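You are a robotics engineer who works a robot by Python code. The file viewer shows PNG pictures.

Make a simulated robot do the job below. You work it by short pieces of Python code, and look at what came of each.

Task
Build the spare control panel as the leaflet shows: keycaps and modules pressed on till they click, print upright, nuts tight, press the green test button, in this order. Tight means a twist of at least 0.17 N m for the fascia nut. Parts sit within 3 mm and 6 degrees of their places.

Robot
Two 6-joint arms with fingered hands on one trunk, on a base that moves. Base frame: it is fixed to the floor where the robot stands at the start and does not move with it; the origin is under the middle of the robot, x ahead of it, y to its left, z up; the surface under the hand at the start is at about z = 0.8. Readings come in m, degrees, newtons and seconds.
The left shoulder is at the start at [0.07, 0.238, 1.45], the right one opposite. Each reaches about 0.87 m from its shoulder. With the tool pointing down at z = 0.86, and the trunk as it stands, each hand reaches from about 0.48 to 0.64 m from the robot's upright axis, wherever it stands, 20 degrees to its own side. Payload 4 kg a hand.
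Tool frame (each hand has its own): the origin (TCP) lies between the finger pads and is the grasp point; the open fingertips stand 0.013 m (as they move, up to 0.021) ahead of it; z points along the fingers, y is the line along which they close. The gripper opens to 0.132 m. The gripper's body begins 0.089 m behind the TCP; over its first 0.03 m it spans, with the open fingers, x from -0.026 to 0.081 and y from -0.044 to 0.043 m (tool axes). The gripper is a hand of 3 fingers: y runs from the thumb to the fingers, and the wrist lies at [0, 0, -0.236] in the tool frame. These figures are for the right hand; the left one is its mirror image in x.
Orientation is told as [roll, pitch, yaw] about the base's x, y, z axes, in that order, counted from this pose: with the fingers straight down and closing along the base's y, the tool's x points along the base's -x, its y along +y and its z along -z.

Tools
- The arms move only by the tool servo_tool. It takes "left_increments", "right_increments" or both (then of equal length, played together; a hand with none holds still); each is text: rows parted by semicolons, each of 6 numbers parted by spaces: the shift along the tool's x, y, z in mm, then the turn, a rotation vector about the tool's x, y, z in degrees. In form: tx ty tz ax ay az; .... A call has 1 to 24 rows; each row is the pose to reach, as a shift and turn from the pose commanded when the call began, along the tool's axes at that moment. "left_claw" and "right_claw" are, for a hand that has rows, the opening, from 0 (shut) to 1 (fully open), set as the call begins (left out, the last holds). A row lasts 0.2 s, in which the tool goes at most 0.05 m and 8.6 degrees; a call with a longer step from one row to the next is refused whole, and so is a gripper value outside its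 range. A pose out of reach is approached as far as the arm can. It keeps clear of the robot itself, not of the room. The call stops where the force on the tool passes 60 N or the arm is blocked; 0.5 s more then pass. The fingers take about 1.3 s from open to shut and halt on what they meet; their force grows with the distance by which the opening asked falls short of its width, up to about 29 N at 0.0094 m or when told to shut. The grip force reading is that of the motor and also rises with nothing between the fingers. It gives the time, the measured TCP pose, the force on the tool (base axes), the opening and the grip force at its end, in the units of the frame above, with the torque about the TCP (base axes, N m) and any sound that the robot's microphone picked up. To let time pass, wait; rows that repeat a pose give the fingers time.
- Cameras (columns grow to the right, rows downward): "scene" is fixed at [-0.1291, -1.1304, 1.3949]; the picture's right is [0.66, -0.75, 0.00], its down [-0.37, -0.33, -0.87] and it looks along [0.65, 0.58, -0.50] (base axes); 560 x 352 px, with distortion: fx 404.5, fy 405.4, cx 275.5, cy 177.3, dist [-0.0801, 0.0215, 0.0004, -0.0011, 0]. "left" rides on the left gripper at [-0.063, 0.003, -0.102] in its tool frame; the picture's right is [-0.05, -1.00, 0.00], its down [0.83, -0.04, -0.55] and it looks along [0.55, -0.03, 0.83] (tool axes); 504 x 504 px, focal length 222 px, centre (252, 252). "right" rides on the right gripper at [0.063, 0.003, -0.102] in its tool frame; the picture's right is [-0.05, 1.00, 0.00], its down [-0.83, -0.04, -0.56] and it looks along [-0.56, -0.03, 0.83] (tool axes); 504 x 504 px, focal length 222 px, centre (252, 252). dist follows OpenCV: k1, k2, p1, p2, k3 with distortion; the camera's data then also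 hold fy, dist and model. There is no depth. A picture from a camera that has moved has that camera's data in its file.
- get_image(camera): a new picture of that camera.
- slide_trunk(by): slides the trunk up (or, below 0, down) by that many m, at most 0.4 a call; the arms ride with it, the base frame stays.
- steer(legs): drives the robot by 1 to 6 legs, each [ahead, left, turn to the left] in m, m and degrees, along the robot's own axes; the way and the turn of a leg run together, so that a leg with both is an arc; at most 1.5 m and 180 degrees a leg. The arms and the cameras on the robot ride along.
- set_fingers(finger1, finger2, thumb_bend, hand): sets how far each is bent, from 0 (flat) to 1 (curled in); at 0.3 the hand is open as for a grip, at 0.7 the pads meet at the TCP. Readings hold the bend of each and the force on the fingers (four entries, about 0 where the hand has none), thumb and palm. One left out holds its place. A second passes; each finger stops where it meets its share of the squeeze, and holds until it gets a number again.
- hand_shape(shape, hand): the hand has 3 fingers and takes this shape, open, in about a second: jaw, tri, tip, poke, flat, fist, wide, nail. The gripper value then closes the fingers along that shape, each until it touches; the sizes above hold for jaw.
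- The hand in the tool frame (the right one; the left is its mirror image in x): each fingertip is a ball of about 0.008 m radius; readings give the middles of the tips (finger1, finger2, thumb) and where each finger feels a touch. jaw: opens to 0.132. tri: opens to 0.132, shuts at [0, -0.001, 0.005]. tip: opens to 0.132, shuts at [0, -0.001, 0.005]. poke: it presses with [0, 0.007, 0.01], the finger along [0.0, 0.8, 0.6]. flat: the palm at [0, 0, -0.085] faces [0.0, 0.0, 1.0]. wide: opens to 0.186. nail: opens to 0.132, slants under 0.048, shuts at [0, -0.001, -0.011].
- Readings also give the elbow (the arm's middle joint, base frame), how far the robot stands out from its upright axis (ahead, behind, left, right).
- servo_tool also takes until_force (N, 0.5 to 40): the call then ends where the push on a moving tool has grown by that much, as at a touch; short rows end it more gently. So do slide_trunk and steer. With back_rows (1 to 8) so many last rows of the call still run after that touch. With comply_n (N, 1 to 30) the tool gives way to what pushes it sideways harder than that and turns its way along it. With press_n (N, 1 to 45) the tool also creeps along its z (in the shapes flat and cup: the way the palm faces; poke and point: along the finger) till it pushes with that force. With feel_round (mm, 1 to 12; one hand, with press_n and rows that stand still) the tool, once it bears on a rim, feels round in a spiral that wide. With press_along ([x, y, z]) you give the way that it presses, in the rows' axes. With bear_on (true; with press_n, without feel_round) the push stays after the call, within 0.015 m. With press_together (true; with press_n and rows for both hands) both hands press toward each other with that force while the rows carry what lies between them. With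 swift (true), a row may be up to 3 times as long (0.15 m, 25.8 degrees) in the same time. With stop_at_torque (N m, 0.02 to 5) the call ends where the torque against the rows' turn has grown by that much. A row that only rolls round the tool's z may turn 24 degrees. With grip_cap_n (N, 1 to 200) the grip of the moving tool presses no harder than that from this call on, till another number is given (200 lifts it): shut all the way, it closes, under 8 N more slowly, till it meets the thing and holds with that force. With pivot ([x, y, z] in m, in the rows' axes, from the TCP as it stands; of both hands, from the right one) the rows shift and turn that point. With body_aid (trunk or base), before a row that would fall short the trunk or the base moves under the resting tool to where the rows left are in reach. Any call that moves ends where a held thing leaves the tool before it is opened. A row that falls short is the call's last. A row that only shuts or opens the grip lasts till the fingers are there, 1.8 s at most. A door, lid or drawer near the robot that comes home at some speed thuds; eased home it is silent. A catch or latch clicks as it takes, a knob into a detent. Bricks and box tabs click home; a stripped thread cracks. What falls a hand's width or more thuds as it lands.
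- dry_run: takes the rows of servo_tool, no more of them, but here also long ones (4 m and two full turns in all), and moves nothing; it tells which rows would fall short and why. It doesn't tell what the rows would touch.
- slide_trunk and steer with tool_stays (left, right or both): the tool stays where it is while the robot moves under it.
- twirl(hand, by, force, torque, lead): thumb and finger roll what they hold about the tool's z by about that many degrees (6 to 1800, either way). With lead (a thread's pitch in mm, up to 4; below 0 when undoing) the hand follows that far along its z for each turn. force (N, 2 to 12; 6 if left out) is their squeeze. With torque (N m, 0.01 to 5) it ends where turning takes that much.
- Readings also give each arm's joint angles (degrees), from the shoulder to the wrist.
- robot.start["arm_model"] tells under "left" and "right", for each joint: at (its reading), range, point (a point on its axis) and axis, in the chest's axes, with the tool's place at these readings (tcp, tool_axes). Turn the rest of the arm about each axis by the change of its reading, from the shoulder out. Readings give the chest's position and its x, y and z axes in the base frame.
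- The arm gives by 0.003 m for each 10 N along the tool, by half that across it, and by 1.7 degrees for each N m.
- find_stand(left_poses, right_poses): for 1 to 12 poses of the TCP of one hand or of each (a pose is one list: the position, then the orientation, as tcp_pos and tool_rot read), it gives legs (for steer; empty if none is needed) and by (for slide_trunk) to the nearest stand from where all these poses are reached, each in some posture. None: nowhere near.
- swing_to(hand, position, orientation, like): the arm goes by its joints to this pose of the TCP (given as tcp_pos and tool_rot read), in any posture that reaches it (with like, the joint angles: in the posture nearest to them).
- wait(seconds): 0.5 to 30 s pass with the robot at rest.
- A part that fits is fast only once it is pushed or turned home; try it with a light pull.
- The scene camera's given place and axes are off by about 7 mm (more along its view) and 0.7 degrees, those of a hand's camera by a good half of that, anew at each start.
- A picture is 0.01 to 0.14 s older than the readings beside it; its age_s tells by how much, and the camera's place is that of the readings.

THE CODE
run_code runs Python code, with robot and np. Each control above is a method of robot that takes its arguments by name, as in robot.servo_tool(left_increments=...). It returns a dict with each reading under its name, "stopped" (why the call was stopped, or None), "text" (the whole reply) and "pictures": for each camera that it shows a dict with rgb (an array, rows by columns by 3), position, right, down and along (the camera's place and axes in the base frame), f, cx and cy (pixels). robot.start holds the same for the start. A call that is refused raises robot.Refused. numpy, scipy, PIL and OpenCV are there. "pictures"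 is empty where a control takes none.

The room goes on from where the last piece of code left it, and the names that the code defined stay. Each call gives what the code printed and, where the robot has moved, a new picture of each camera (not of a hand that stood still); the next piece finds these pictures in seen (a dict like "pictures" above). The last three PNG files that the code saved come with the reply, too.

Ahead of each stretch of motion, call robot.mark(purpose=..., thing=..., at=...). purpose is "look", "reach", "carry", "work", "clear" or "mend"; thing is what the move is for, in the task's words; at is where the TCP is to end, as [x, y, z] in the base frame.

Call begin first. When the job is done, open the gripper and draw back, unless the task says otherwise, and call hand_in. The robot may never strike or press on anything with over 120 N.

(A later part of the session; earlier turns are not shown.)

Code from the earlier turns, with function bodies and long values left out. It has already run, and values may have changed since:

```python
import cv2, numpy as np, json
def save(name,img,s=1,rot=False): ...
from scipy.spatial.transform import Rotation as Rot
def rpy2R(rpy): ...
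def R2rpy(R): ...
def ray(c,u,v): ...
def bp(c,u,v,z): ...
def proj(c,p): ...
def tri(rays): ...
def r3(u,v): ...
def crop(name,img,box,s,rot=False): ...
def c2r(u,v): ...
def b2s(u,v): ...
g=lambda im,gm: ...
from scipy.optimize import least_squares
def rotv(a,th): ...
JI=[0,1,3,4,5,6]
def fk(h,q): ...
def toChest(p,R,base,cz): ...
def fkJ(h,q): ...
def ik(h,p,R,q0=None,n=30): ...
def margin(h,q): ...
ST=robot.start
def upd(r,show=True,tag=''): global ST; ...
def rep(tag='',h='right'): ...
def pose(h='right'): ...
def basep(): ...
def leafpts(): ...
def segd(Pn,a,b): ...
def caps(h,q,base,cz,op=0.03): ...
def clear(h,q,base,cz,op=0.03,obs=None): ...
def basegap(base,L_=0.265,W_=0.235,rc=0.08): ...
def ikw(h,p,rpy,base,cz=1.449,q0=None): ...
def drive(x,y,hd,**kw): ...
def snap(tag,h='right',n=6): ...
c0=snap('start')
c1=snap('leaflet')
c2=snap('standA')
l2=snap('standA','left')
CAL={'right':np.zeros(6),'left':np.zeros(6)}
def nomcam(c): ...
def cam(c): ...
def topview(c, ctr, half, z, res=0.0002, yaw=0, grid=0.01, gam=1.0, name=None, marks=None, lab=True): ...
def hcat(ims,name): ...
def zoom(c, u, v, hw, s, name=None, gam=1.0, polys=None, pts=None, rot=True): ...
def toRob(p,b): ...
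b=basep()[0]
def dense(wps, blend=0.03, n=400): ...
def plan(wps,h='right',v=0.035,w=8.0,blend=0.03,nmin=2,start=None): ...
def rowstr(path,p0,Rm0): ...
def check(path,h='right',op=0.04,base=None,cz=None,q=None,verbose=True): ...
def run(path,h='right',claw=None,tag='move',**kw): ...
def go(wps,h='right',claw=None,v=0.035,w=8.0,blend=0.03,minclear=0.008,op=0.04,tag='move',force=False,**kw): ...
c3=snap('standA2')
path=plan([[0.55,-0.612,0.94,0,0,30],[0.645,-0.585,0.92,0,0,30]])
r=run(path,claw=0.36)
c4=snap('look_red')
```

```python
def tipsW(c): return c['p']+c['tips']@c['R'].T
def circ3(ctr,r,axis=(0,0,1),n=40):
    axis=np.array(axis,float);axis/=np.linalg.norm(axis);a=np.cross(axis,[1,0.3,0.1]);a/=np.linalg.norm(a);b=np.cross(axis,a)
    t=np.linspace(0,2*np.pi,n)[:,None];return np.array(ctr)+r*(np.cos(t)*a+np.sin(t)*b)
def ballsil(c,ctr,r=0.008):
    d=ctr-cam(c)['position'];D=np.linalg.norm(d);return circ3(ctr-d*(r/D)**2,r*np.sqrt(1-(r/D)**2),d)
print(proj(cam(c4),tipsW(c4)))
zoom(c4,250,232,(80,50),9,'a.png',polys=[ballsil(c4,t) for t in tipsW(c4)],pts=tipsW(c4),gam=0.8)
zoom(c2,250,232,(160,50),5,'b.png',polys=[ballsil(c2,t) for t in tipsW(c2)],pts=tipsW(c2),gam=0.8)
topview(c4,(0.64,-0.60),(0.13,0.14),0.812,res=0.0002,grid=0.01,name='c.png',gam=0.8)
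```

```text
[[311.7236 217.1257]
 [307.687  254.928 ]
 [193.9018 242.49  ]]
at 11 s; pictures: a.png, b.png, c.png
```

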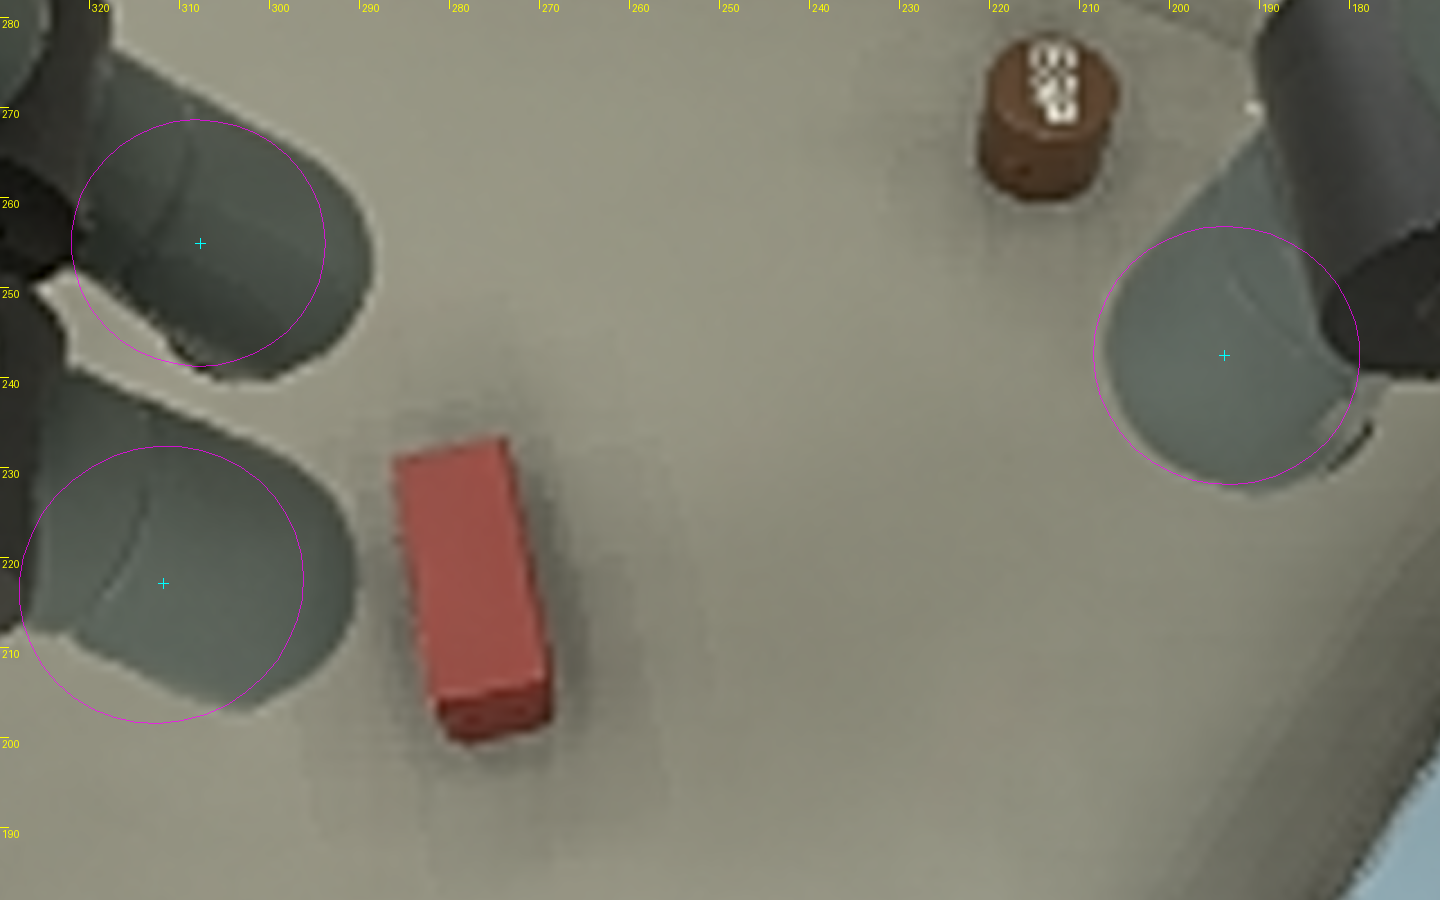

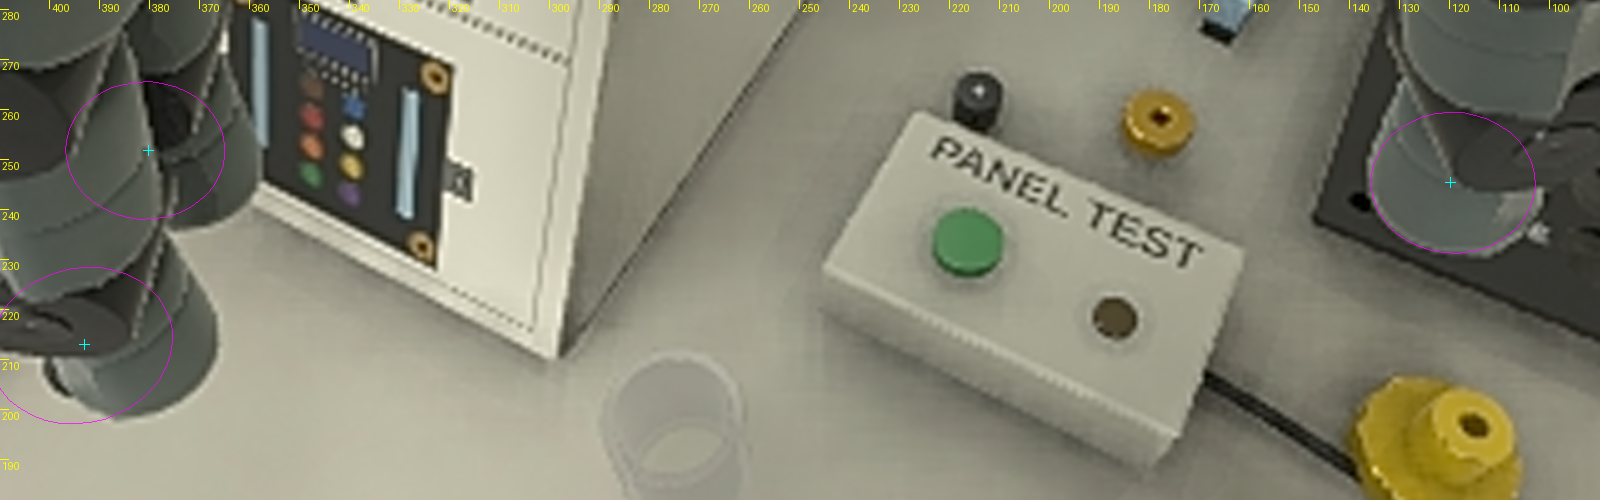

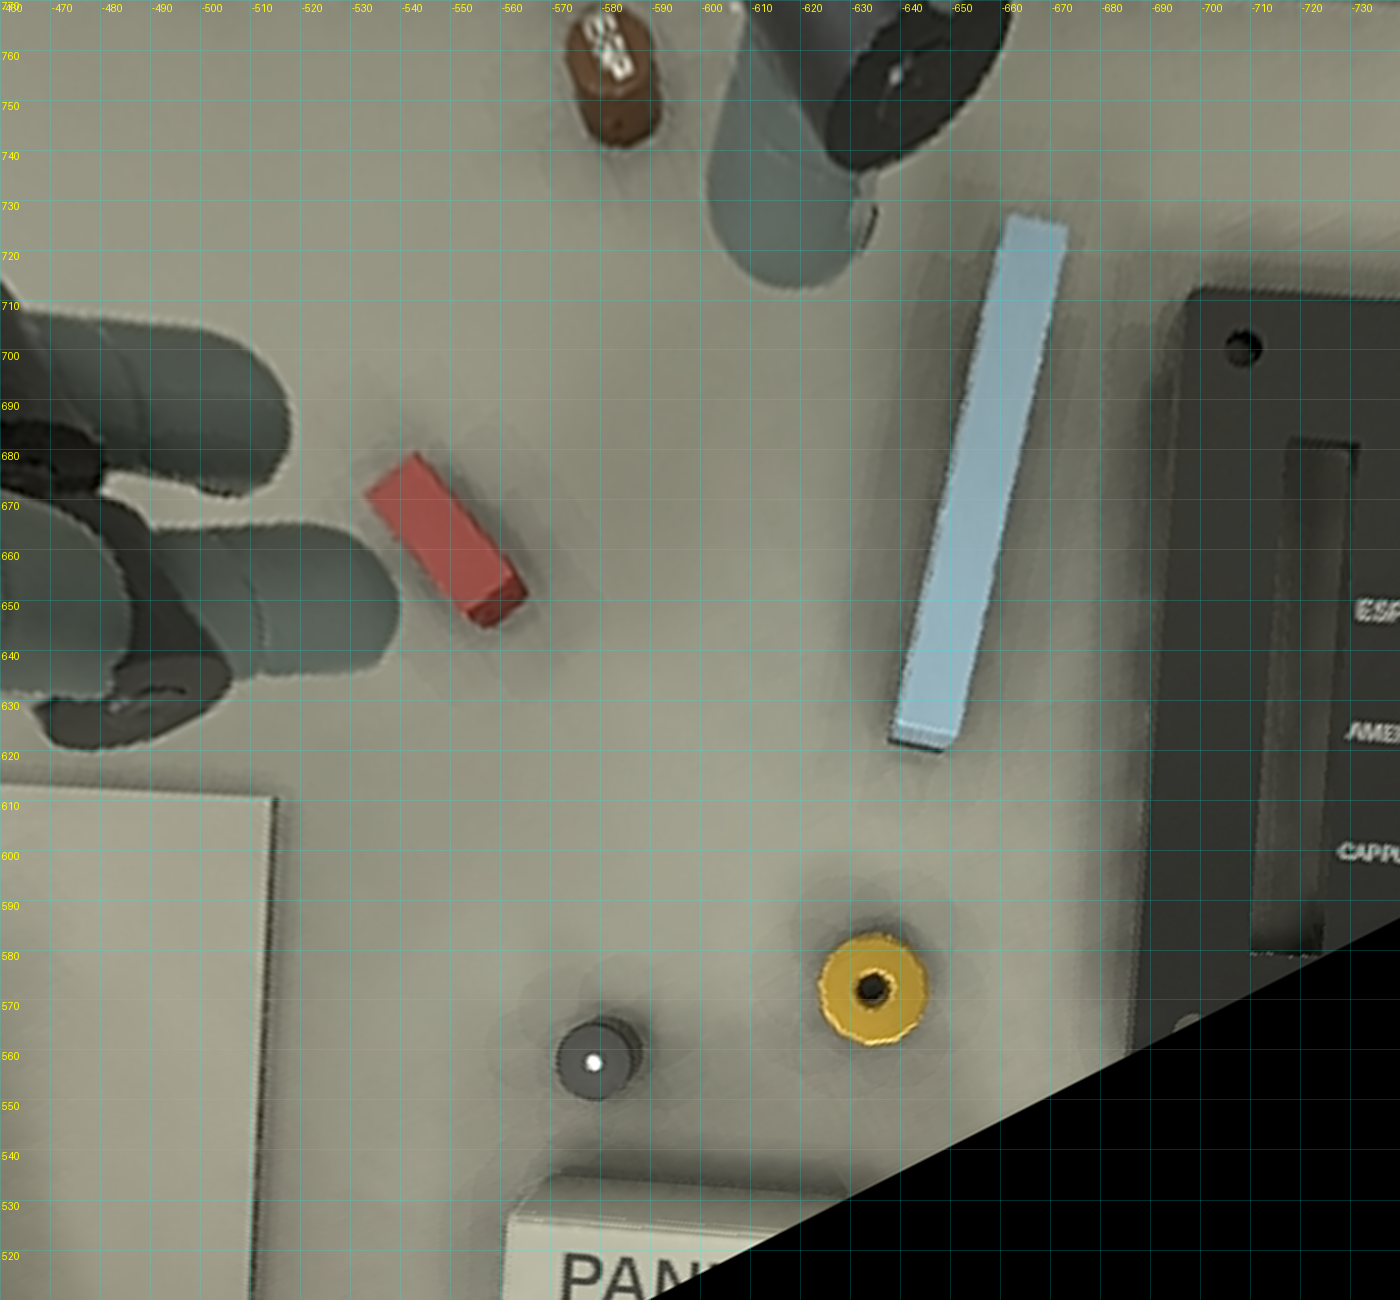

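```python
RP=[c0,c1,c2,c3,c4]
FE={}   # name -> dict(p, half, obs{tag:(u,v)})
def addf(n,p,half): FE[n]={'p':np.array(p,float),'half':half,'obs':{}}
for n,p,hf in [('nutA',(0.3585,-0.6165,0.808),0.007),('nutB',(0.570,-0.635,0.808),0.007),('buz',(0.555,-0.579,0.815),0.005),('btn',(0.493,-0.594,0.833),0.013),('led',(0.488,-0.637,0.83),0.009),
  ('PAN',(0.513,-0.582,0.83),0.008),('TEST',(0.512,-0.637,0.83),0.008),('capR',(0.3085,-0.452,0.816),0.007),('capP',(0.3448,-0.334,0.816),0.007),('capG',(0.467,-0.797,0.816),0.007),('capW',(0.2997,-0.2326,0.816),0.007),('capB',(0.3582,-0.1865,0.816),0.007),
  ('disp',(0.374,-0.257,0.818),0.011),('tabL',(0.357,-0.673,0.805),0.008),('foot',(0.607,-0.514,0.802),0.008),('ytop',(0.497,-0.731,0.83),0.006),('hdrL',(0.420,-0.760,0.812),0.005),('hdrR',(0.397,-0.820,0.812),0.005),('boxc',(0.472,-0.561,0.83),0.005),('redm',(0.66,-0.548,0.812),0.016),('fasTL',(0.699,-0.708,0.81),0.007)]: addf(n,p,hf)
def patch(c,p,half,res):
    return topview(c,p[:2],half,p[2],res=res,grid=0)
def viewq(c,p):
    k=cam(c);d=p-k['position'];D=np.linalg.norm(d);z=d@k['along']
    if z<0.02: return 0
    u,v=proj(k,p)[0]
    if not(6<u<498 and 6<v<420): return 0
    return (D/z)*(-d[2]/D)**0.5/z*(z/D)**0.5
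def track(n,pics,srch=0.005,thr=0.8,ref=None,verbose=False):
    f=FE[n];p=f['p'];res=0.0002;qs=[viewq(c,p) for c in pics]
    order=np.argsort(qs)[::-1];best=None
    cand=[i for i in order if qs[i]>0][:3] if ref is None else [[c['tag'] for c in pics].index(ref)]
    for ri in cand:
        T=cv2.GaussianBlur(patch(pics[ri],p,f['half'],res),(0,0),2.0)
        if T.std(axis=(0,1)).mean()<6: continue
        obs={pics[ri]['tag']:proj(cam(pics[ri]),p)[0]};sc={}
        for i,c in enumerate(pics):
            if i==ri or qs[i]<=0: continue
            I=cv2.GaussianBlur(patch(c,p,f['half']+srch,res),(0,0),2.0)
            M=cv2.matchTemplate(I,T,cv2.TM_CCOEFF_NORMED);a,b=np.unravel_index(M.argmax(),M.shape);sc[c['tag']]=round(float(M.max()),2)
            if M.max()<thr or min(a,b)==0 or a==M.shape[0]-1 or b==M.shape[1]-1: continue
            da=0.5*(M[a-1,b]-M[a+1,b])/(M[a-1,b]-2*M[a,b]+M[a+1,b]);db=0.5*(M[a,b-1]-M[a,b+1])/(M[a,b-1]-2*M[a,b]+M[a,b+1])
            o=(M.shape[0]-1)/2;q=p+np.array([-(a+da-o)*res,-(b+db-o)*res,0]);obs[c['tag']]=proj(cam(c),q)[0]
        if best is None or len(obs)>len(best[0]): best=(obs,sc,pics[ri]['tag'])
    if best: f['obs']=best[0]
    if verbose and best: print(n,best[2],best[1])
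TIPOBS=[(c4['tips'][0],(305.7,217.8)),(c4['tips'][1],(302.2,253.2)),(c4['tips'][2],(192.8,241.8)),(c2['tips'][2],(120.5,244.8)),(c2['tips'][0],(383.5,213.5))]
def BA(pics,wt=0.7,sp=0.0005,sr=0.08,verbose=True,zprior={}):
    names=[n for n,f in FE.items() if len([t for t in f['obs'] if t in [c['tag'] for c in pics]])>=2];idx={c['tag']:i for i,c in enumerate(pics)}
    x0=np.r_[CAL['right'],np.concatenate([c.get('dp',np.zeros(6)) for c in pics]),np.concatenate([FE[n]['p'] for n in names])];m=len(pics)
    O=[(idx[t],j,uv) for j,n in enumerate(names) for t,uv in FE[n]['obs'].items() if t in idx]
    oi=np.array([o[0] for o in O]);oj=np.array([o[1] for o in O]);ouv=np.array([o[2] for o in O])
    tool={'h':'right','p':np.zeros(3),'R':np.eye(3),'f':221.5,'cx':252.,'cy':252.}
    def f(x):
        CAL['right']=x[:6];X=x[6+6*m:].reshape(-1,3);r=np.zeros((len(O),2))
        for i,c in enumerate(pics):
            c['dp']=x[6+6*i:12+6*i];s=oi==i
            if s.any(): r[s]=proj(cam(c),X[oj[s]])-ouv[s]
        rt=(proj(cam(tool),np.array([t[0] for t in TIPOBS]))-np.array([t[1] for t in TIPOBS])).ravel()/wt
        d=x[6:6+6*m].reshape(-1,6)/np.array([sp]*3+[np.radians(sr)]*3)
        zp=[(X[names.index(n),2]-z)/s for n,(z,s) in zprior.items() if n in names]
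        return np.r_[r.ravel()/0.25,rt,d.ravel(),x[:3]/0.004,x[3:6]/np.radians(0.5),zp]
    s=least_squares(f,x0,loss='soft_l1',x_scale=np.ones_like(x0)*0.001,max_nfev=25);r=f(s.x)
    for j,n in enumerate(names): FE[n]['p']=s.x[6+6*m:].reshape(-1,3)[j].copy()
    CAL['right']=s.x[:6].copy()
    for i,c in enumerate(pics): c['dp']=s.x[6+6*i:12+6*i].copy()
    if verbose:
        C=np.linalg.inv(s.jac.T@s.jac);sd=np.sqrt(np.diag(C))
        print('cal mm',(s.x[:3]*1000).round(2),'+-',(sd[:3]*1000).round(2),'deg',np.degrees(s.x[3:6]).round(2),'+-',np.degrees(sd[3:6]).round(2))
        e=r[:2*len(O)].reshape(-1,2)*0.25;print('rms px',np.sqrt((e**2).mean()).round(2),'tips',(r[2*len(O):2*len(O)+2*len(TIPOBS)]*wt).round(1))
        for c in pics: print(' ',c['tag'],(c['dp'][:3]*1000).round(2),np.degrees(c['dp'][3:]).round(2))
        for j,n in enumerate(names): print(' ',n,FE[n]['p'],len(FE[n]['obs']),np.abs(e[oj==j]).max().round(2))
for it in range(2):
    for n in FE: track(n,RP,srch=0.007 if it==0 else 0.003,verbose=it==1)
    BA(RP,verbose=it==1)
```

```text
nutA standA2 {'leaflet': 0.87, 'standA': 0.97}
nutB look_red {'leaflet': 0.07, 'standA': 0.84, 'standA2': 0.91}
buz look_red {'start': 0.59, 'leaflet': 0.89, 'standA': 0.88, 'standA2': 0.93}
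btn standA2 {'leaflet': 0.46, 'standA': 0.97}
led standA2 {'leaflet': 0.36, 'standA': 0.98}
PAN standA2 {'leaflet': 0.9, 'standA': 0.92}
TEST standA2 {'leaflet': 0.35, 'standA': 0.95}
capR start {'leaflet': 0.93, 'standA': 0.84, 'standA2': 0.84}
capP start {'leaflet': 0.95, 'standA': 0.82, 'standA2': 0.83}
capG standA2 {'standA': 0.95}
capW start {'leaflet': 0.96}
capB leaflet {'start': 0.91, 'standA': 0.89}
disp start {'leaflet': 0.96, 'standA': 0.92, 'standA2': 0.92}
tabL standA2 {'leaflet': 0.75, 'standA': 0.94}
foot look_red {'start': 0.07, 'leaflet': 0.32, 'standA': 0.91, 'standA2': 0.93}
ytop standA2 {'leaflet': 0.92, 'standA': 0.95}
hdrL standA2 {'standA': 0.98}
hdrR standA {}
boxc standA2 {'leaflet': 0.96, 'standA': 0.98}
redm standA2 {'start': 0.11, 'leaflet': -0.15, 'standA': 0.97, 'look_red': 0.68}
fasTL look_red {'start': 0.35, 'leaflet': 0.36, 'standA': 0.33, 'standA2': 0.43}
cal mm [ 1.39  1.61 -4.5 ] +- [0.53 0.4  0.48] deg [-0.37  0.3   0.21] +- [0.15 0.21 0.11]
rms px 0.12 tips [-0.1 -0.8  0.3  0.4 -0.3  0.4  0.3  0.6 -0.1 -0.9]
  start [ 0.11 -0.14 -0.  ] [-0.02 -0.01  0.05]
  leaflet [-0.39  0.11 -0.51] [0.02 0.04 0.03]
  standA [0.3  0.15 0.35] [ 0.04 -0.01 -0.02]
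  standA2 [-0.21 -1.13 -0.07] [-0.03  0.01 -0.15]
  look_red [0.14 0.47 0.15] [ 0.02 -0.   -0.02]
  nutA [ 0.354  -0.616   0.8141] 3 0.11
  nutB [ 0.5666 -0.633   0.8147] 3 0.15
  buz [ 0.551  -0.576   0.8156] 4 0.08
  btn [ 0.4888 -0.5944  0.8368] 2 0.1
  led [ 0.4848 -0.6376  0.8318] 2 0.02
  PAN [ 0.5105 -0.5825  0.8314] 3 0.03
  TEST [ 0.5084 -0.6377  0.8324] 2 0.01
  capR [ 0.305  -0.4488  0.8171] 4 0.13
  capP [ 0.3418 -0.3322  0.8166] 4 0.08
  capG [ 0.4605 -0.7953  0.8215] 2 0.06
  capW [ 0.2964 -0.2298  0.8163] 2 0.03
  capB [ 0.3563 -0.1791  0.8156] 3 0.19
  disp [ 0.3714 -0.2546  0.8185] 4 0.07
  tabL [ 0.3526 -0.6725  0.8095] 2 0.1
  foot [ 0.6041 -0.5106  0.8036] 3 0.06
  ytop [ 0.493  -0.7326  0.8315] 3 0.19
  hdrL [ 0.4139 -0.7582  0.8184] 2 0.05
  boxc [ 0.4712 -0.5604  0.8294] 3 1.09
  redm [ 0.6602 -0.5486  0.8112] 2 0.05
at 11 s; pictures: none, as the robot has not moved
```

```python
from scipy.ndimage import map_coordinates, gaussian_filter
def Rz(a): return rotv(np.array([0,0,1.]),np.radians(a))
def box_edges(ctr,R,half,campos,bottom=True,vert=True,top=True):
    E=[];cl=R.T@(campos-ctr);half=np.array(half)
    for ax in range(3):
        a,b=[k for k in range(3) if k!=ax]
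        for sa in (-1,1):
            for sb in (-1,1):
                if not(sa*cl[a]>half[a] or sb*cl[b]>half[b]): continue
                if ax==2 and not vert: continue
                if ax!=2 and sb==-1 and not bottom: continue
                if ax!=2 and sb==1 and not top: continue
                E.append((ax,a,b,sa,sb))
    return E
def box_lines(ctr,R,half,E):
    out=[]
    for ax,a,b,sa,sb in E:
        p=np.zeros((2,3));p[:,a]=sa*half[a];p[:,b]=sb*half[b];p[0,ax]=-half[ax];p[1,ax]=half[ax];out.append(ctr+p@R.T)
    return out
def samp(line,n,trim=0.08):
    if len(line)==2:
        t=np.linspace(trim,1-trim,n)[:,None];return line[0]*(1-t)+line[1]*t,np.tile(line[1]-line[0],(n,1))
    return line[1:-1],line[2:]-line[:-2]
def edgefind(c,uv,nrm,r,chan=None,minc=6):
    s=np.arange(-r-1,r+1.01,0.25);Pp=uv[:,None,:]+nrm[:,None,:]*s[None,:,None]
    tg=np.stack([-nrm[:,1],nrm[:,0]],1);img=c['rgbf'] if chan is None else chan(c['rgbf'])[...,None]
    prof=0
    for o in (-0.7,0,0.7):
        Q=Pp+o*tg[:,None,:]
        prof=prof+np.stack([cv2.remap(np.ascontiguousarray(img[...,k],dtype=np.float32),Q[...,0].astype(np.float32),Q[...,1].astype(np.float32),cv2.INTER_LINEAR) for k in range(img.shape[2])],-1)/3
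    g=np.linalg.norm(prof[:,4:]-prof[:,:-4],axis=2);ss=s[2:-2];gw=g*np.exp(-0.5*(ss/(r*1.0))**2)
    k=np.clip(gw.argmax(1),2,len(ss)-3);ii=np.arange(len(k))
    win=np.clip(k[:,None]+np.arange(-4,5)[None,:],0,len(ss)-1);gg=g[ii[:,None],win];w=np.maximum(gg-0.5*gg.max(1,keepdims=True),0)+1e-9
    return (w*ss[win]).sum(1)/w.sum(1),g[ii,k]>minc
def fitedges(pics,model,x0,sig,radii=(3,2,1.5,1.2),chan=None,mask=None,minc=6,verbose=True,step=1.5):
    # model(x,c) -> list of 3D polylines ; sig: prior sd for each parameter
    x0=np.array(x0,float);x=x0.copy();sig=np.array(sig,float)
    for r in radii:
        data=[]
        for c in pics:
            k=cam(c);Ls=model(x,c);ns=[];Pn=[];Tn=[]
            for l in Ls:
                n=max(2,int(np.linalg.norm(np.diff(proj(k,l),axis=0))/step)) if len(l)==2 else 0;ns.append(n);a,b=samp(l,n);Pn.append(a);Tn.append(b)
            Pn=np.vstack(Pn);Tn=np.vstack(Tn);uv=proj(k,Pn);d=proj(k,Pn+Tn/np.linalg.norm(Tn,axis=1,keepdims=True)*1e-4)-uv;d/=np.linalg.norm(d,axis=1,keepdims=True)+1e-12
            nr=np.stack([d[:,1],-d[:,0]],1);off,ok=edgefind(c,uv,nr,r,chan,minc)
            ok&=(uv>3).all(1)&(uv<500).all(1)
            if mask is not None: ok&=mask(c,uv,Pn)
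            data.append((c,ns,nr,uv+nr*off[:,None],ok))
        def f(z):
            xx=x0+z*sig;out=[]
            for c,ns,nr,tg,ok in data:
                Pn=np.vstack([samp(l,n)[0] for l,n in zip(model(xx,c),ns)]);out.append((((proj(cam(c),Pn)-tg)*nr).sum(1))[ok]/0.35)
            return np.r_[np.concatenate(out),z]
        s=least_squares(f,(x-x0)/sig,loss='cauchy',max_nfev=20,diff_step=None);x=x0+s.x*sig
    res=s.fun[:-len(x)]*0.35;sd=np.sqrt(np.diag(np.linalg.inv(s.jac.T@s.jac)))*sig
    if verbose: print('fit',x.round(4),'sd',sd.round(5),'n',len(res),'med',np.median(np.abs(res)).round(2),'inl',(np.abs(res)<0.7).mean().round(2))
    return x
def boxmodel(x0,pics,**kw):
    # x = cx,cy,ztop,yaw,len,wid,h
    def g(x): return np.array([x[0],x[1],x[2]-x[6]/2]),Rz(x[3]),np.array(x[4:7])/2
    E={c['tag']:box_edges(*g(x0),cam(c)['position'],**kw) for c in pics}
    return lambda x,c: box_lines(*g(x),E[c['tag']])
def show(pics,model,x,ctr,hw,s,name,gam=0.8):
    ims=[]
    for c in pics:
        u,v=proj(cam(c),ctr)[0];ims.append(zoom(c,u,v,hw,s,polys=model(x,c),gam=gam))
    return hcat(ims,name)
x0=[0.657,-0.546,0.814,36,0.030,0.012,0.013];pics=[c2,c3,c4];M=boxmodel(x0,pics)
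xr=fitedges(pics,M,x0,[.003,.003,.003,5,.003,.002,.002])
show(pics,M,xr,xr[:3],25,10,'a.png')
x0=[0.670,-0.653,0.822,-11.5,0.098,0.011,0.021];M=boxmodel(x0,pics,bottom=False,vert=False)
xb=fitedges(pics,M,x0,[.003,.003,.003,5,.004,.002,.0001])
show(pics,boxmodel(x0,pics),xb,xb[:3],55,4.7,'b.png')
```

```text
fit [ 0.66   -0.5461  0.8159 39.6205  0.0315  0.0133  0.0141] sd [0.0001 0.0001 0.0002 0.3748 0.0002 0.0001 0.0003] n 181 med 0.15 inl 0.95
fit [  0.6681  -0.6534   0.8234 -12.5819   0.1004   0.0126   0.021 ] sd [0.0002 0.0001 0.0004 0.0628 0.0003 0.0001 0.0001] n 267 med 0.12 inl 0.98
at 11 s; pictures: a.png, b.png
```

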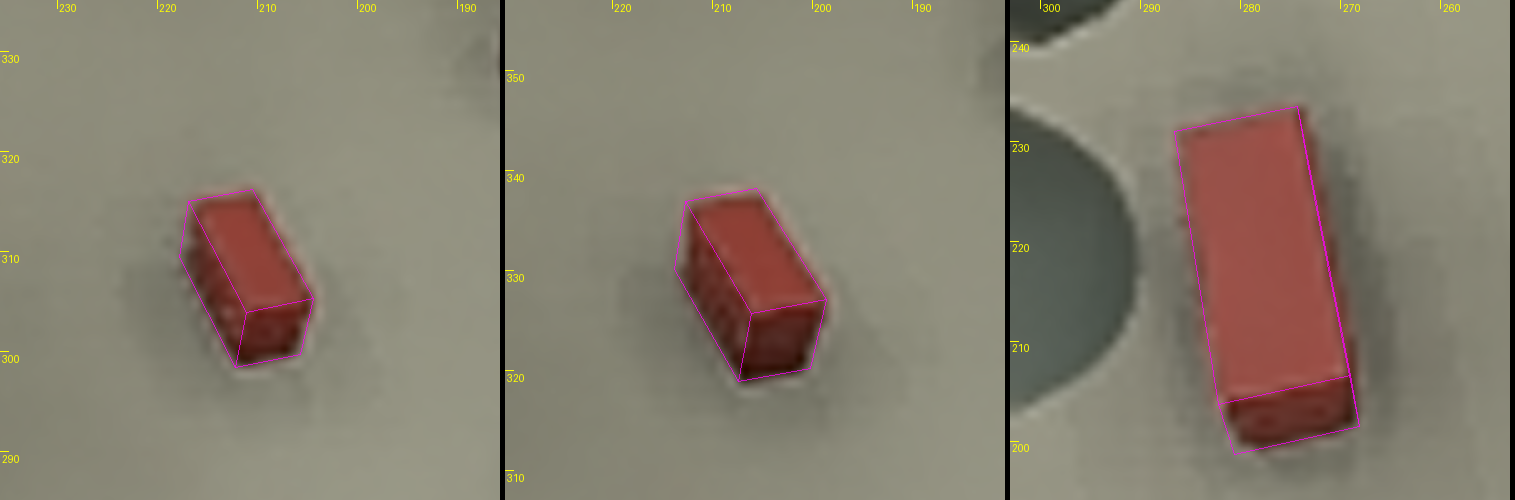

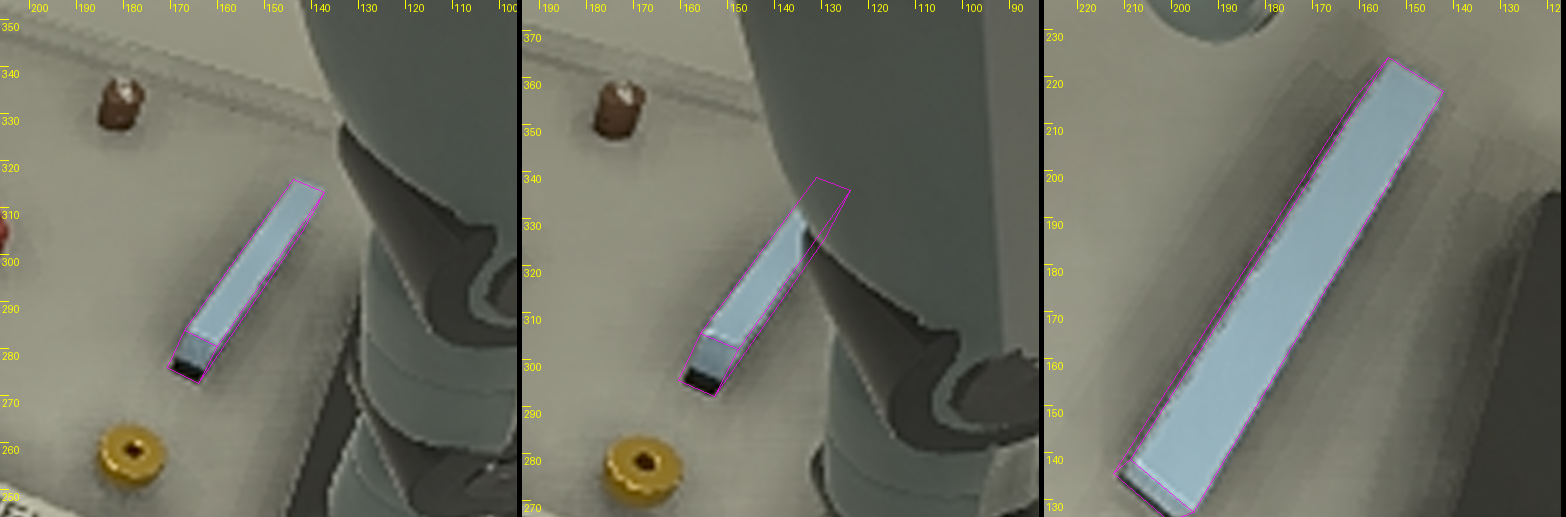

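```python
ZT=0.8015
robot.mark(purpose='reach',thing='red module',at=[0.660,-0.546,0.816])
r=robot.steer(legs=[[0,0,20]],tool_stays='right');upd(r,tag='turn');print(r['robot x, y, heading'],r['right_joint angles'],r['chest position'])
r=go([[0.6595,-0.5465,0.842,0,0,-50.4]],claw=0.34)
print(r['right_fingertips'],r['right_joint angles'],r['chest position'])
c5=snap('over_red');RP.append(c5)
save('a.png',c5['rgb'],3,True)
```

```text
turn t 14.8 p [0.6439, -0.5862, 0.9203] rot [0.0, 0.2, 30.2] F [-0.7, -0.4, 0.2] T [0.03, -0.03, -0.02] w 0.0477 g 0.0 stop None 
[-0.056, -0.5936, 50.4] [10.6, 44.0, 0.0, 75.5, 43.1, -90.1, -79.8] [-0.0534, -0.5897, 1.4]
rows 11 ik err 0.0 [] joint margin 25 clear (0.041, 'cam', 6) q end [ 25.  31.  49.  28. -79.  -9.]
move t 17.6 p [0.6599, -0.547, 0.8413] rot [0.0, -0.1, -50.6] F [0.3, 0.2, -0.1] T [0.0, 0.04, -0.02] w 0.0457 g 0.2 stop None {"right joints allow a turn about the tool's z of": [180.0, -160.0]}
[[0.0124, 0.0299, 0.0053], [-0.0116, 0.0303, 0.0048], [0.0002, -0.0324, 0.0039]] [23.3, 31.6, 0.0, 51.4, 29.2, -79.6, -8.4] [-0.0534, -0.5893, 1.4]
at 18 s; pictures: scene, right, left, a.png
```

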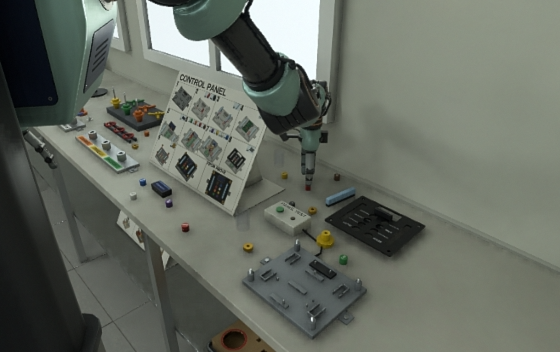

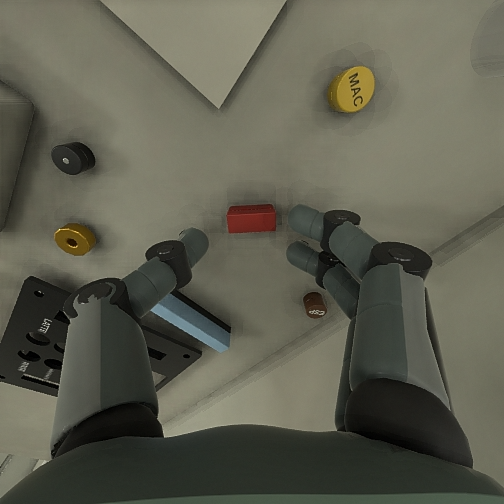

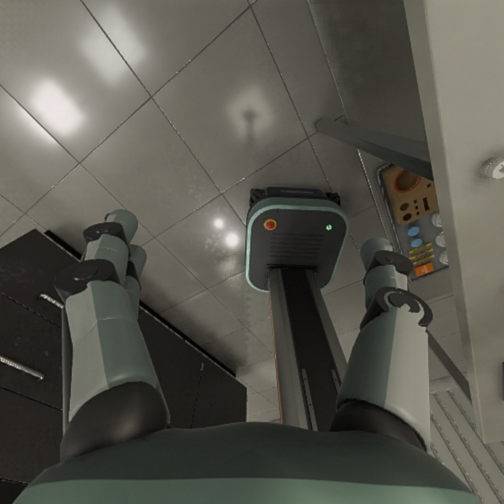

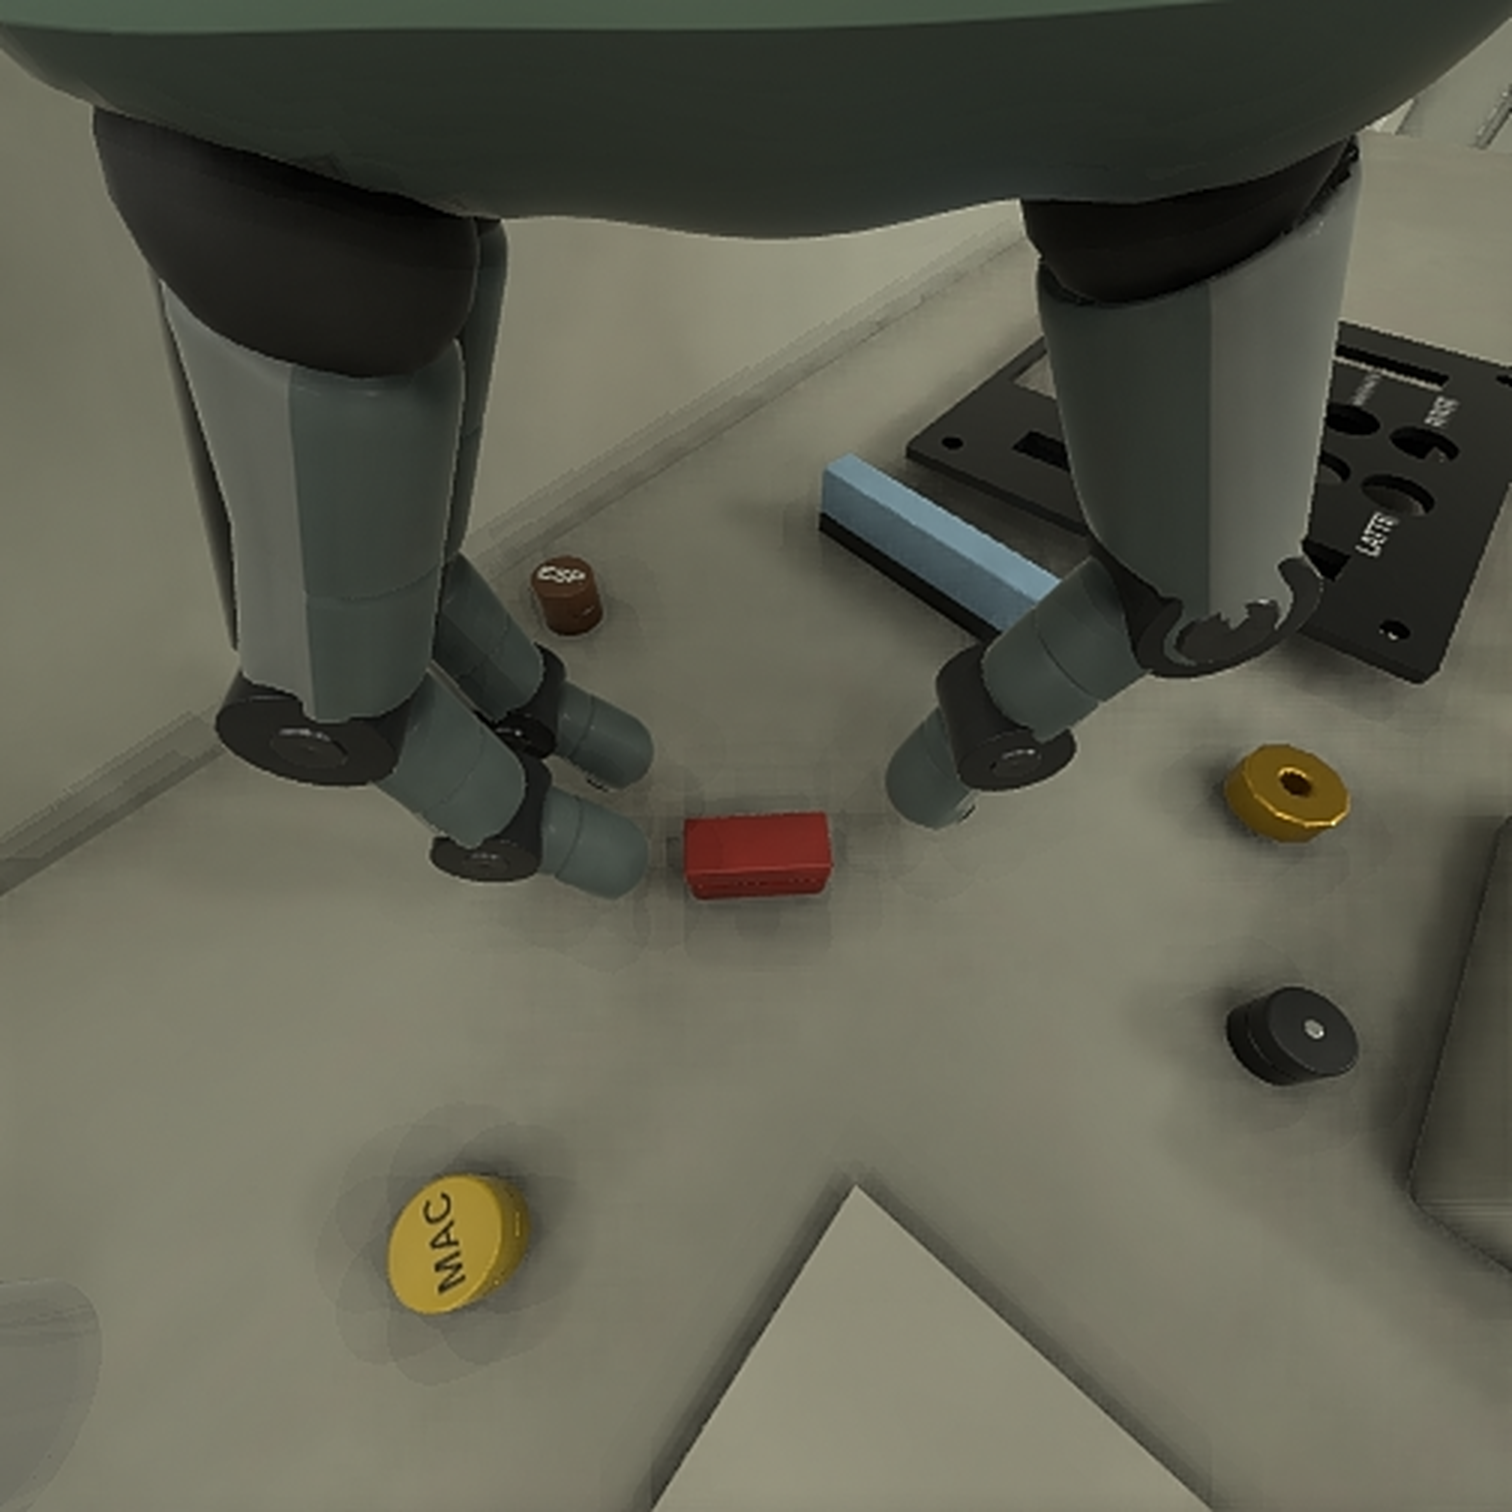

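```python
addf('capY',(0.656,-0.462,0.8165),0.006);addf('capBr',(0.748,-0.580,0.8165),0.006);addf('fasBL',(0.563,-0.697,0.812),0.005);FE['fasTL']['p']=np.array([0.695,-0.706,0.812]);FE['fasTL']['half']=0.005
FE.pop('boxc');FE.pop('redm');FE['nutB']['half']=0.012;FE['nutA']['half']=0.012
for it in range(2):
    for n in FE: track(n,RP,srch=0.004 if it==0 else 0.002,verbose=False,thr=0.75)
    BA(RP,verbose=it==1)
x0=xr.copy();pics=[c4,c5];M=boxmodel(x0,pics)
xr=fitedges(pics,M,x0,[.003,.003,.003,5,.003,.002,.002])
show(pics,M,xr,xr[:3],35,10,'a.png')
x5=fitedges([c5],M,xr,[.003,.003,.0001,5,.003,.002,.002])
p,Rm=pose();print('in tool',Rm.T@(x5[:3]-p))
l5=snap('x','left')
print('leg foot',bp(cam(l5),318,124,0),bp(cam(l5),322,133,0),'shelf',[bp(cam(l5),u,v,0.29) for u,v in [(345,125),(372,185),(400,260),(305,5)]])
print('tray',[bp(cam(l5),u,v,0.31) for u,v in [(378,170),(412,282)]])
```

```text
cal mm [ 1.47  1.65 -4.4 ] +- [0.46 0.36 0.46] deg [-0.33  0.23  0.19] +- [0.13 0.18 0.1 ]
rms px 0.07 tips [-0.  -0.8  0.3  0.4 -0.3  0.3  0.3  0.5  0.  -0.9]
  start [ 0.03 -0.07 -0.06] [-0.   -0.    0.06]
  leaflet [-0.38  0.19 -0.45] [0.03 0.05 0.04]
  standA [0.3  0.15 0.3 ] [ 0.03 -0.02 -0.01]
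  standA2 [-0.1  -1.14 -0.11] [-0.04 -0.   -0.13]
  look_red [0.34 0.52 0.17] [ 0.03 -0.01 -0.05]
  over_red [-0.18 -0.16  0.08] [-0.    0.02 -0.01]
  nutA [ 0.3541 -0.6159  0.817 ] 2 0.02
  nutB [ 0.5676 -0.633   0.8142] 2 0.03
  buz [ 0.5515 -0.5758  0.8156] 5 0.13
  btn [ 0.4889 -0.5941  0.8371] 2 0.09
  led [ 0.485  -0.6375  0.8322] 2 0.02
  PAN [ 0.5107 -0.5825  0.8317] 3 0.04
  TEST [ 0.5085 -0.6376  0.8327] 2 0.0
  capR [ 0.3054 -0.4489  0.8169] 4 0.13
  capP [ 0.3421 -0.3322  0.8164] 4 0.07
  capG [ 0.461  -0.7952  0.8216] 2 0.03
  capW [ 0.2966 -0.2298  0.8162] 2 0.02
  capB [ 0.3564 -0.1792  0.8155] 3 0.23
  disp [ 0.3714 -0.2547  0.8184] 4 0.09
  tabL [ 0.3532 -0.6729  0.8075] 3 0.1
  foot [ 0.6041 -0.5108  0.8043] 4 0.19
  ytop [ 0.4931 -0.7327  0.8319] 3 0.2
  hdrL [ 0.4141 -0.7579  0.8188] 2 0.06
  capY [ 0.6575 -0.4611  0.8159] 2 0.06
  capBr [ 0.7502 -0.5787  0.8164] 4 0.22
fit [ 0.6608 -0.5459  0.8162 39.877   0.0316  0.0133  0.0148] sd [0.0001 0.0001 0.0002 0.2201 0.0001 0.0001 0.0002] n 194 med 0.19 inl 0.96
fit [ 0.6609 -0.5458  0.8162 39.9399  0.0316  0.0133  0.0149] sd [0.0001 0.0001 0.0001 0.2301 0.0001 0.0001 0.0002] n 128 med 0.13 inl 0.95
in tool [0.0003 0.0015 0.0251]
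leg foot [ 0.2975 -0.2634  0.    ] [ 0.2958 -0.3026  0.    ] shelf [array([ 0.3115, -0.2515,  0.29  ]), array([ 0.3128, -0.473 ,  0.29  ]), array([ 0.2959, -0.8523,  0.29  ]), array([0.3358, 0.0335, 0.29  ])]
tray [array([ 0.3399, -0.4259,  0.31  ]), array([ 0.2982, -0.984 ,  0.31  ])]
at 18 s; pictures: a.png
```

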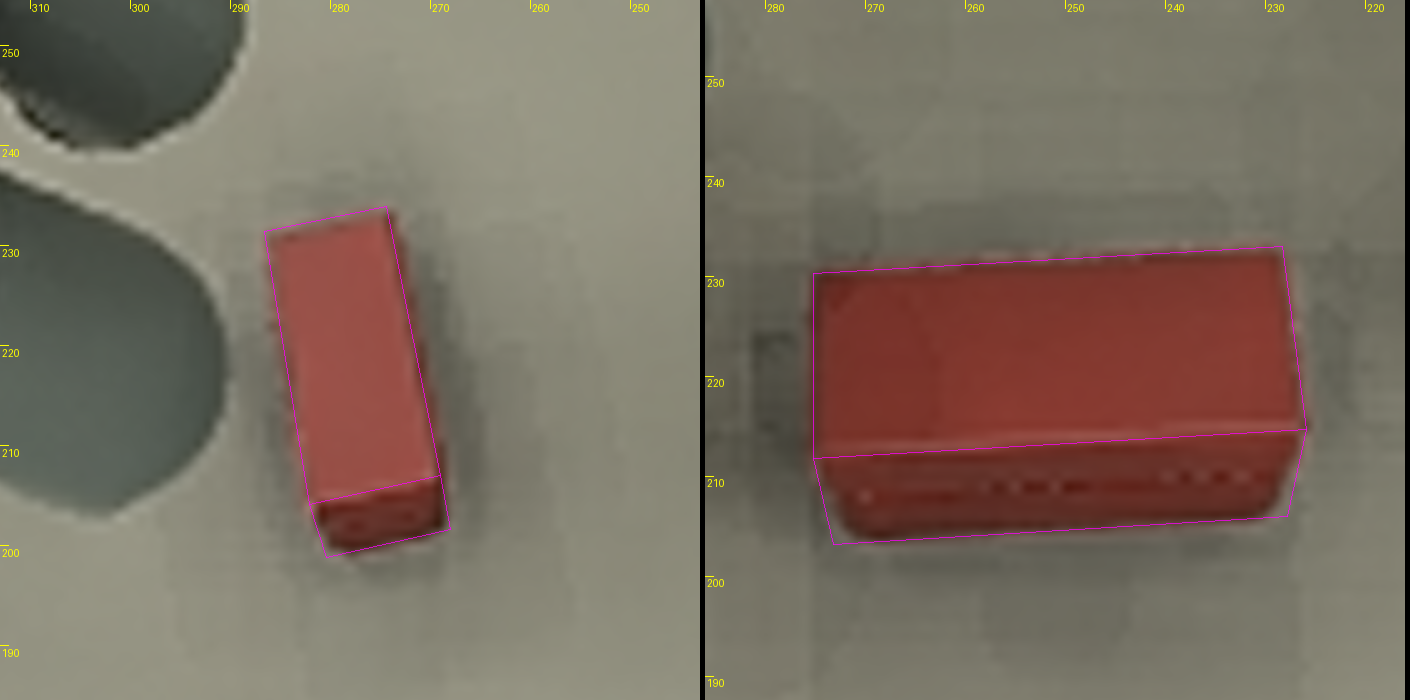

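```python
def rel(d,n=3,claw=None,h='right',hold=0,tag='rel',ease=True,**kw):
    d=np.array(list(d)+[0]*(6-len(d)),float)
    u=np.linspace(0,1,n+1)[1:]
    if ease and n>=3: u=np.sin(u*np.pi/2)**1.2
    rows=[' '.join('%.2f'%z for z in d*t) for t in u]+[' '.join('%.2f'%z for z in d)]*hold
    a={h+'_increments':';'.join(rows)}
    if claw is not None:a[h+'_claw']=claw
    r=robot.servo_tool(**a,**kw);upd(r,False);rep(tag,h);return r
def fing(h='right'): print('tips',ST[h+'_fingertips'],'bend',ST[h+'_bend'],'ff',ST[h+'_finger forces'])
r=rel([0.3,0.6,24.8],n=4,until_force=4)
r=rel([0,0,0],n=1,claw=0,grip_cap_n=16,tag='close');fing();print(r['text'])
c6=snap('grip_red')
zoom(c6,250,235,(75,55),9,'a.png',gam=0.7,polys=[ballsil(c6,t) for t in tipsW(c6)])
```

```text
rel t 19.6 p [0.6601, -0.5451, 0.8175] rot [0.0, -0.1, -50.5] F [0.6, -0.5, 0.5] T [0.02, 0.02, 0.02] w 0.0457 g 0.1 stop None {"right joints allow a turn about the tool's z of": [180.0, -160.0]}
close t 21.5 p [0.6597, -0.5443, 0.8172] rot [0.0, -0.1, -50.5] F [0.4, -0.2, 0.1] T [0.0, 0.0, -0.01] w 0.026 g 13.6 stop None {'left_mean force': [-0.08, -0.05, -0.1], 'right_mean force': [0.07, -0.25, 0.19], 'right_touch': [[0.0056, 0.0138, 0.0039], [-0.0073, 0.0186, 0.0056], [-0.0001, -0.0122, 0.0035]], "right joints allow a turn about the tool's z of": [180.0, -160.0]}
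tips [[0.012, 0.0126, 0.0026], [-0.0121, 0.0233, 0.0044], [-0.0007, -0.0187, 0.003]] bend [0.68, 0.61, 0.63] ff [4.6, 11.7, 0.0, 0.1, 12.0, 0.0]
t: 21.5
left_tcp_pos: [0.0856, -0.0937, 0.9364]
left_tool_rot: [0.1, 0.2, 50.4]
left_ft_force: [-0.5, 0.2, 0.8]
left_mean force: [-0.08, -0.05, -0.1]
left_wrist_torque: [0.0, -0.01, 0.01]
left_grip_width: 0.1323
left_finger_force: 0.0
left_shape: jaw
left_bend: [0.3, 0.3, 0.3]
left_finger forces: [0.0, 0.1, 0.0, 0.0, 0.1, 0.1]
left_fingertips: [[-0.0125, 0.0735, 0.0054], [0.0121, 0.0747, 0.0052], [0.0003, -0.0758, 0.004]]
left_joint angles: [11.8, -5.3, 0.0, 98.1, -5.5, -109.9, 89.2]
left_elbow: [-0.1127, -0.33, 1.0898]
right_tcp_pos: [0.6597, -0.5443, 0.8172]
right_tool_rot: [0.0, -0.1, -50.5]
right_ft_force: [0.4, -0.2, 0.1]
right_mean force: [0.07, -0.25, 0.19]
right_wrist_torque: [0.0, 0.0, -0.01]
right_grip_width: 0.026
right_finger_force: 13.6
right_shape: tip
right_bend: [0.68, 0.61, 0.63]
right_finger forces: [4.6, 11.7, 0.0, 0.1, 12.0, 0.0]
right_fingertips: [[0.012, 0.0126, 0.0026], [-0.0121, 0.0233, 0.0044], [-0.0007, -0.0187, 0.003]]
right_touch: [[0.0056, 0.0138, 0.0039], [-0.0073, 0.0186, 0.0056], [-0.0001, -0.0122, 0.0035]]
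right_joint angles: [26.1, 29.8, 0.0, 43.5, 27.4, -74.7, -11.0]
right_elbow: [0.3886, -0.6764, 1.1624]
right joints allow a turn about the tool's z of: [180.0, -160.0]
trunk travel left (down, up): [-0.846, 0.094]
robot x, y, heading: [-0.056, -0.5936, 50.4]
stands out: [0.561, 0.256, 0.296, 0.57]
chest position: [-0.0533, -0.5893, 1.4]
chest axes: [[0.6375, 0.7704, -0.0024], [-0.7704, 0.6375, 0.0009], [0.0023, 0.0013, 1.0]]
at 22 s; pictures: scene, right, a.png
```

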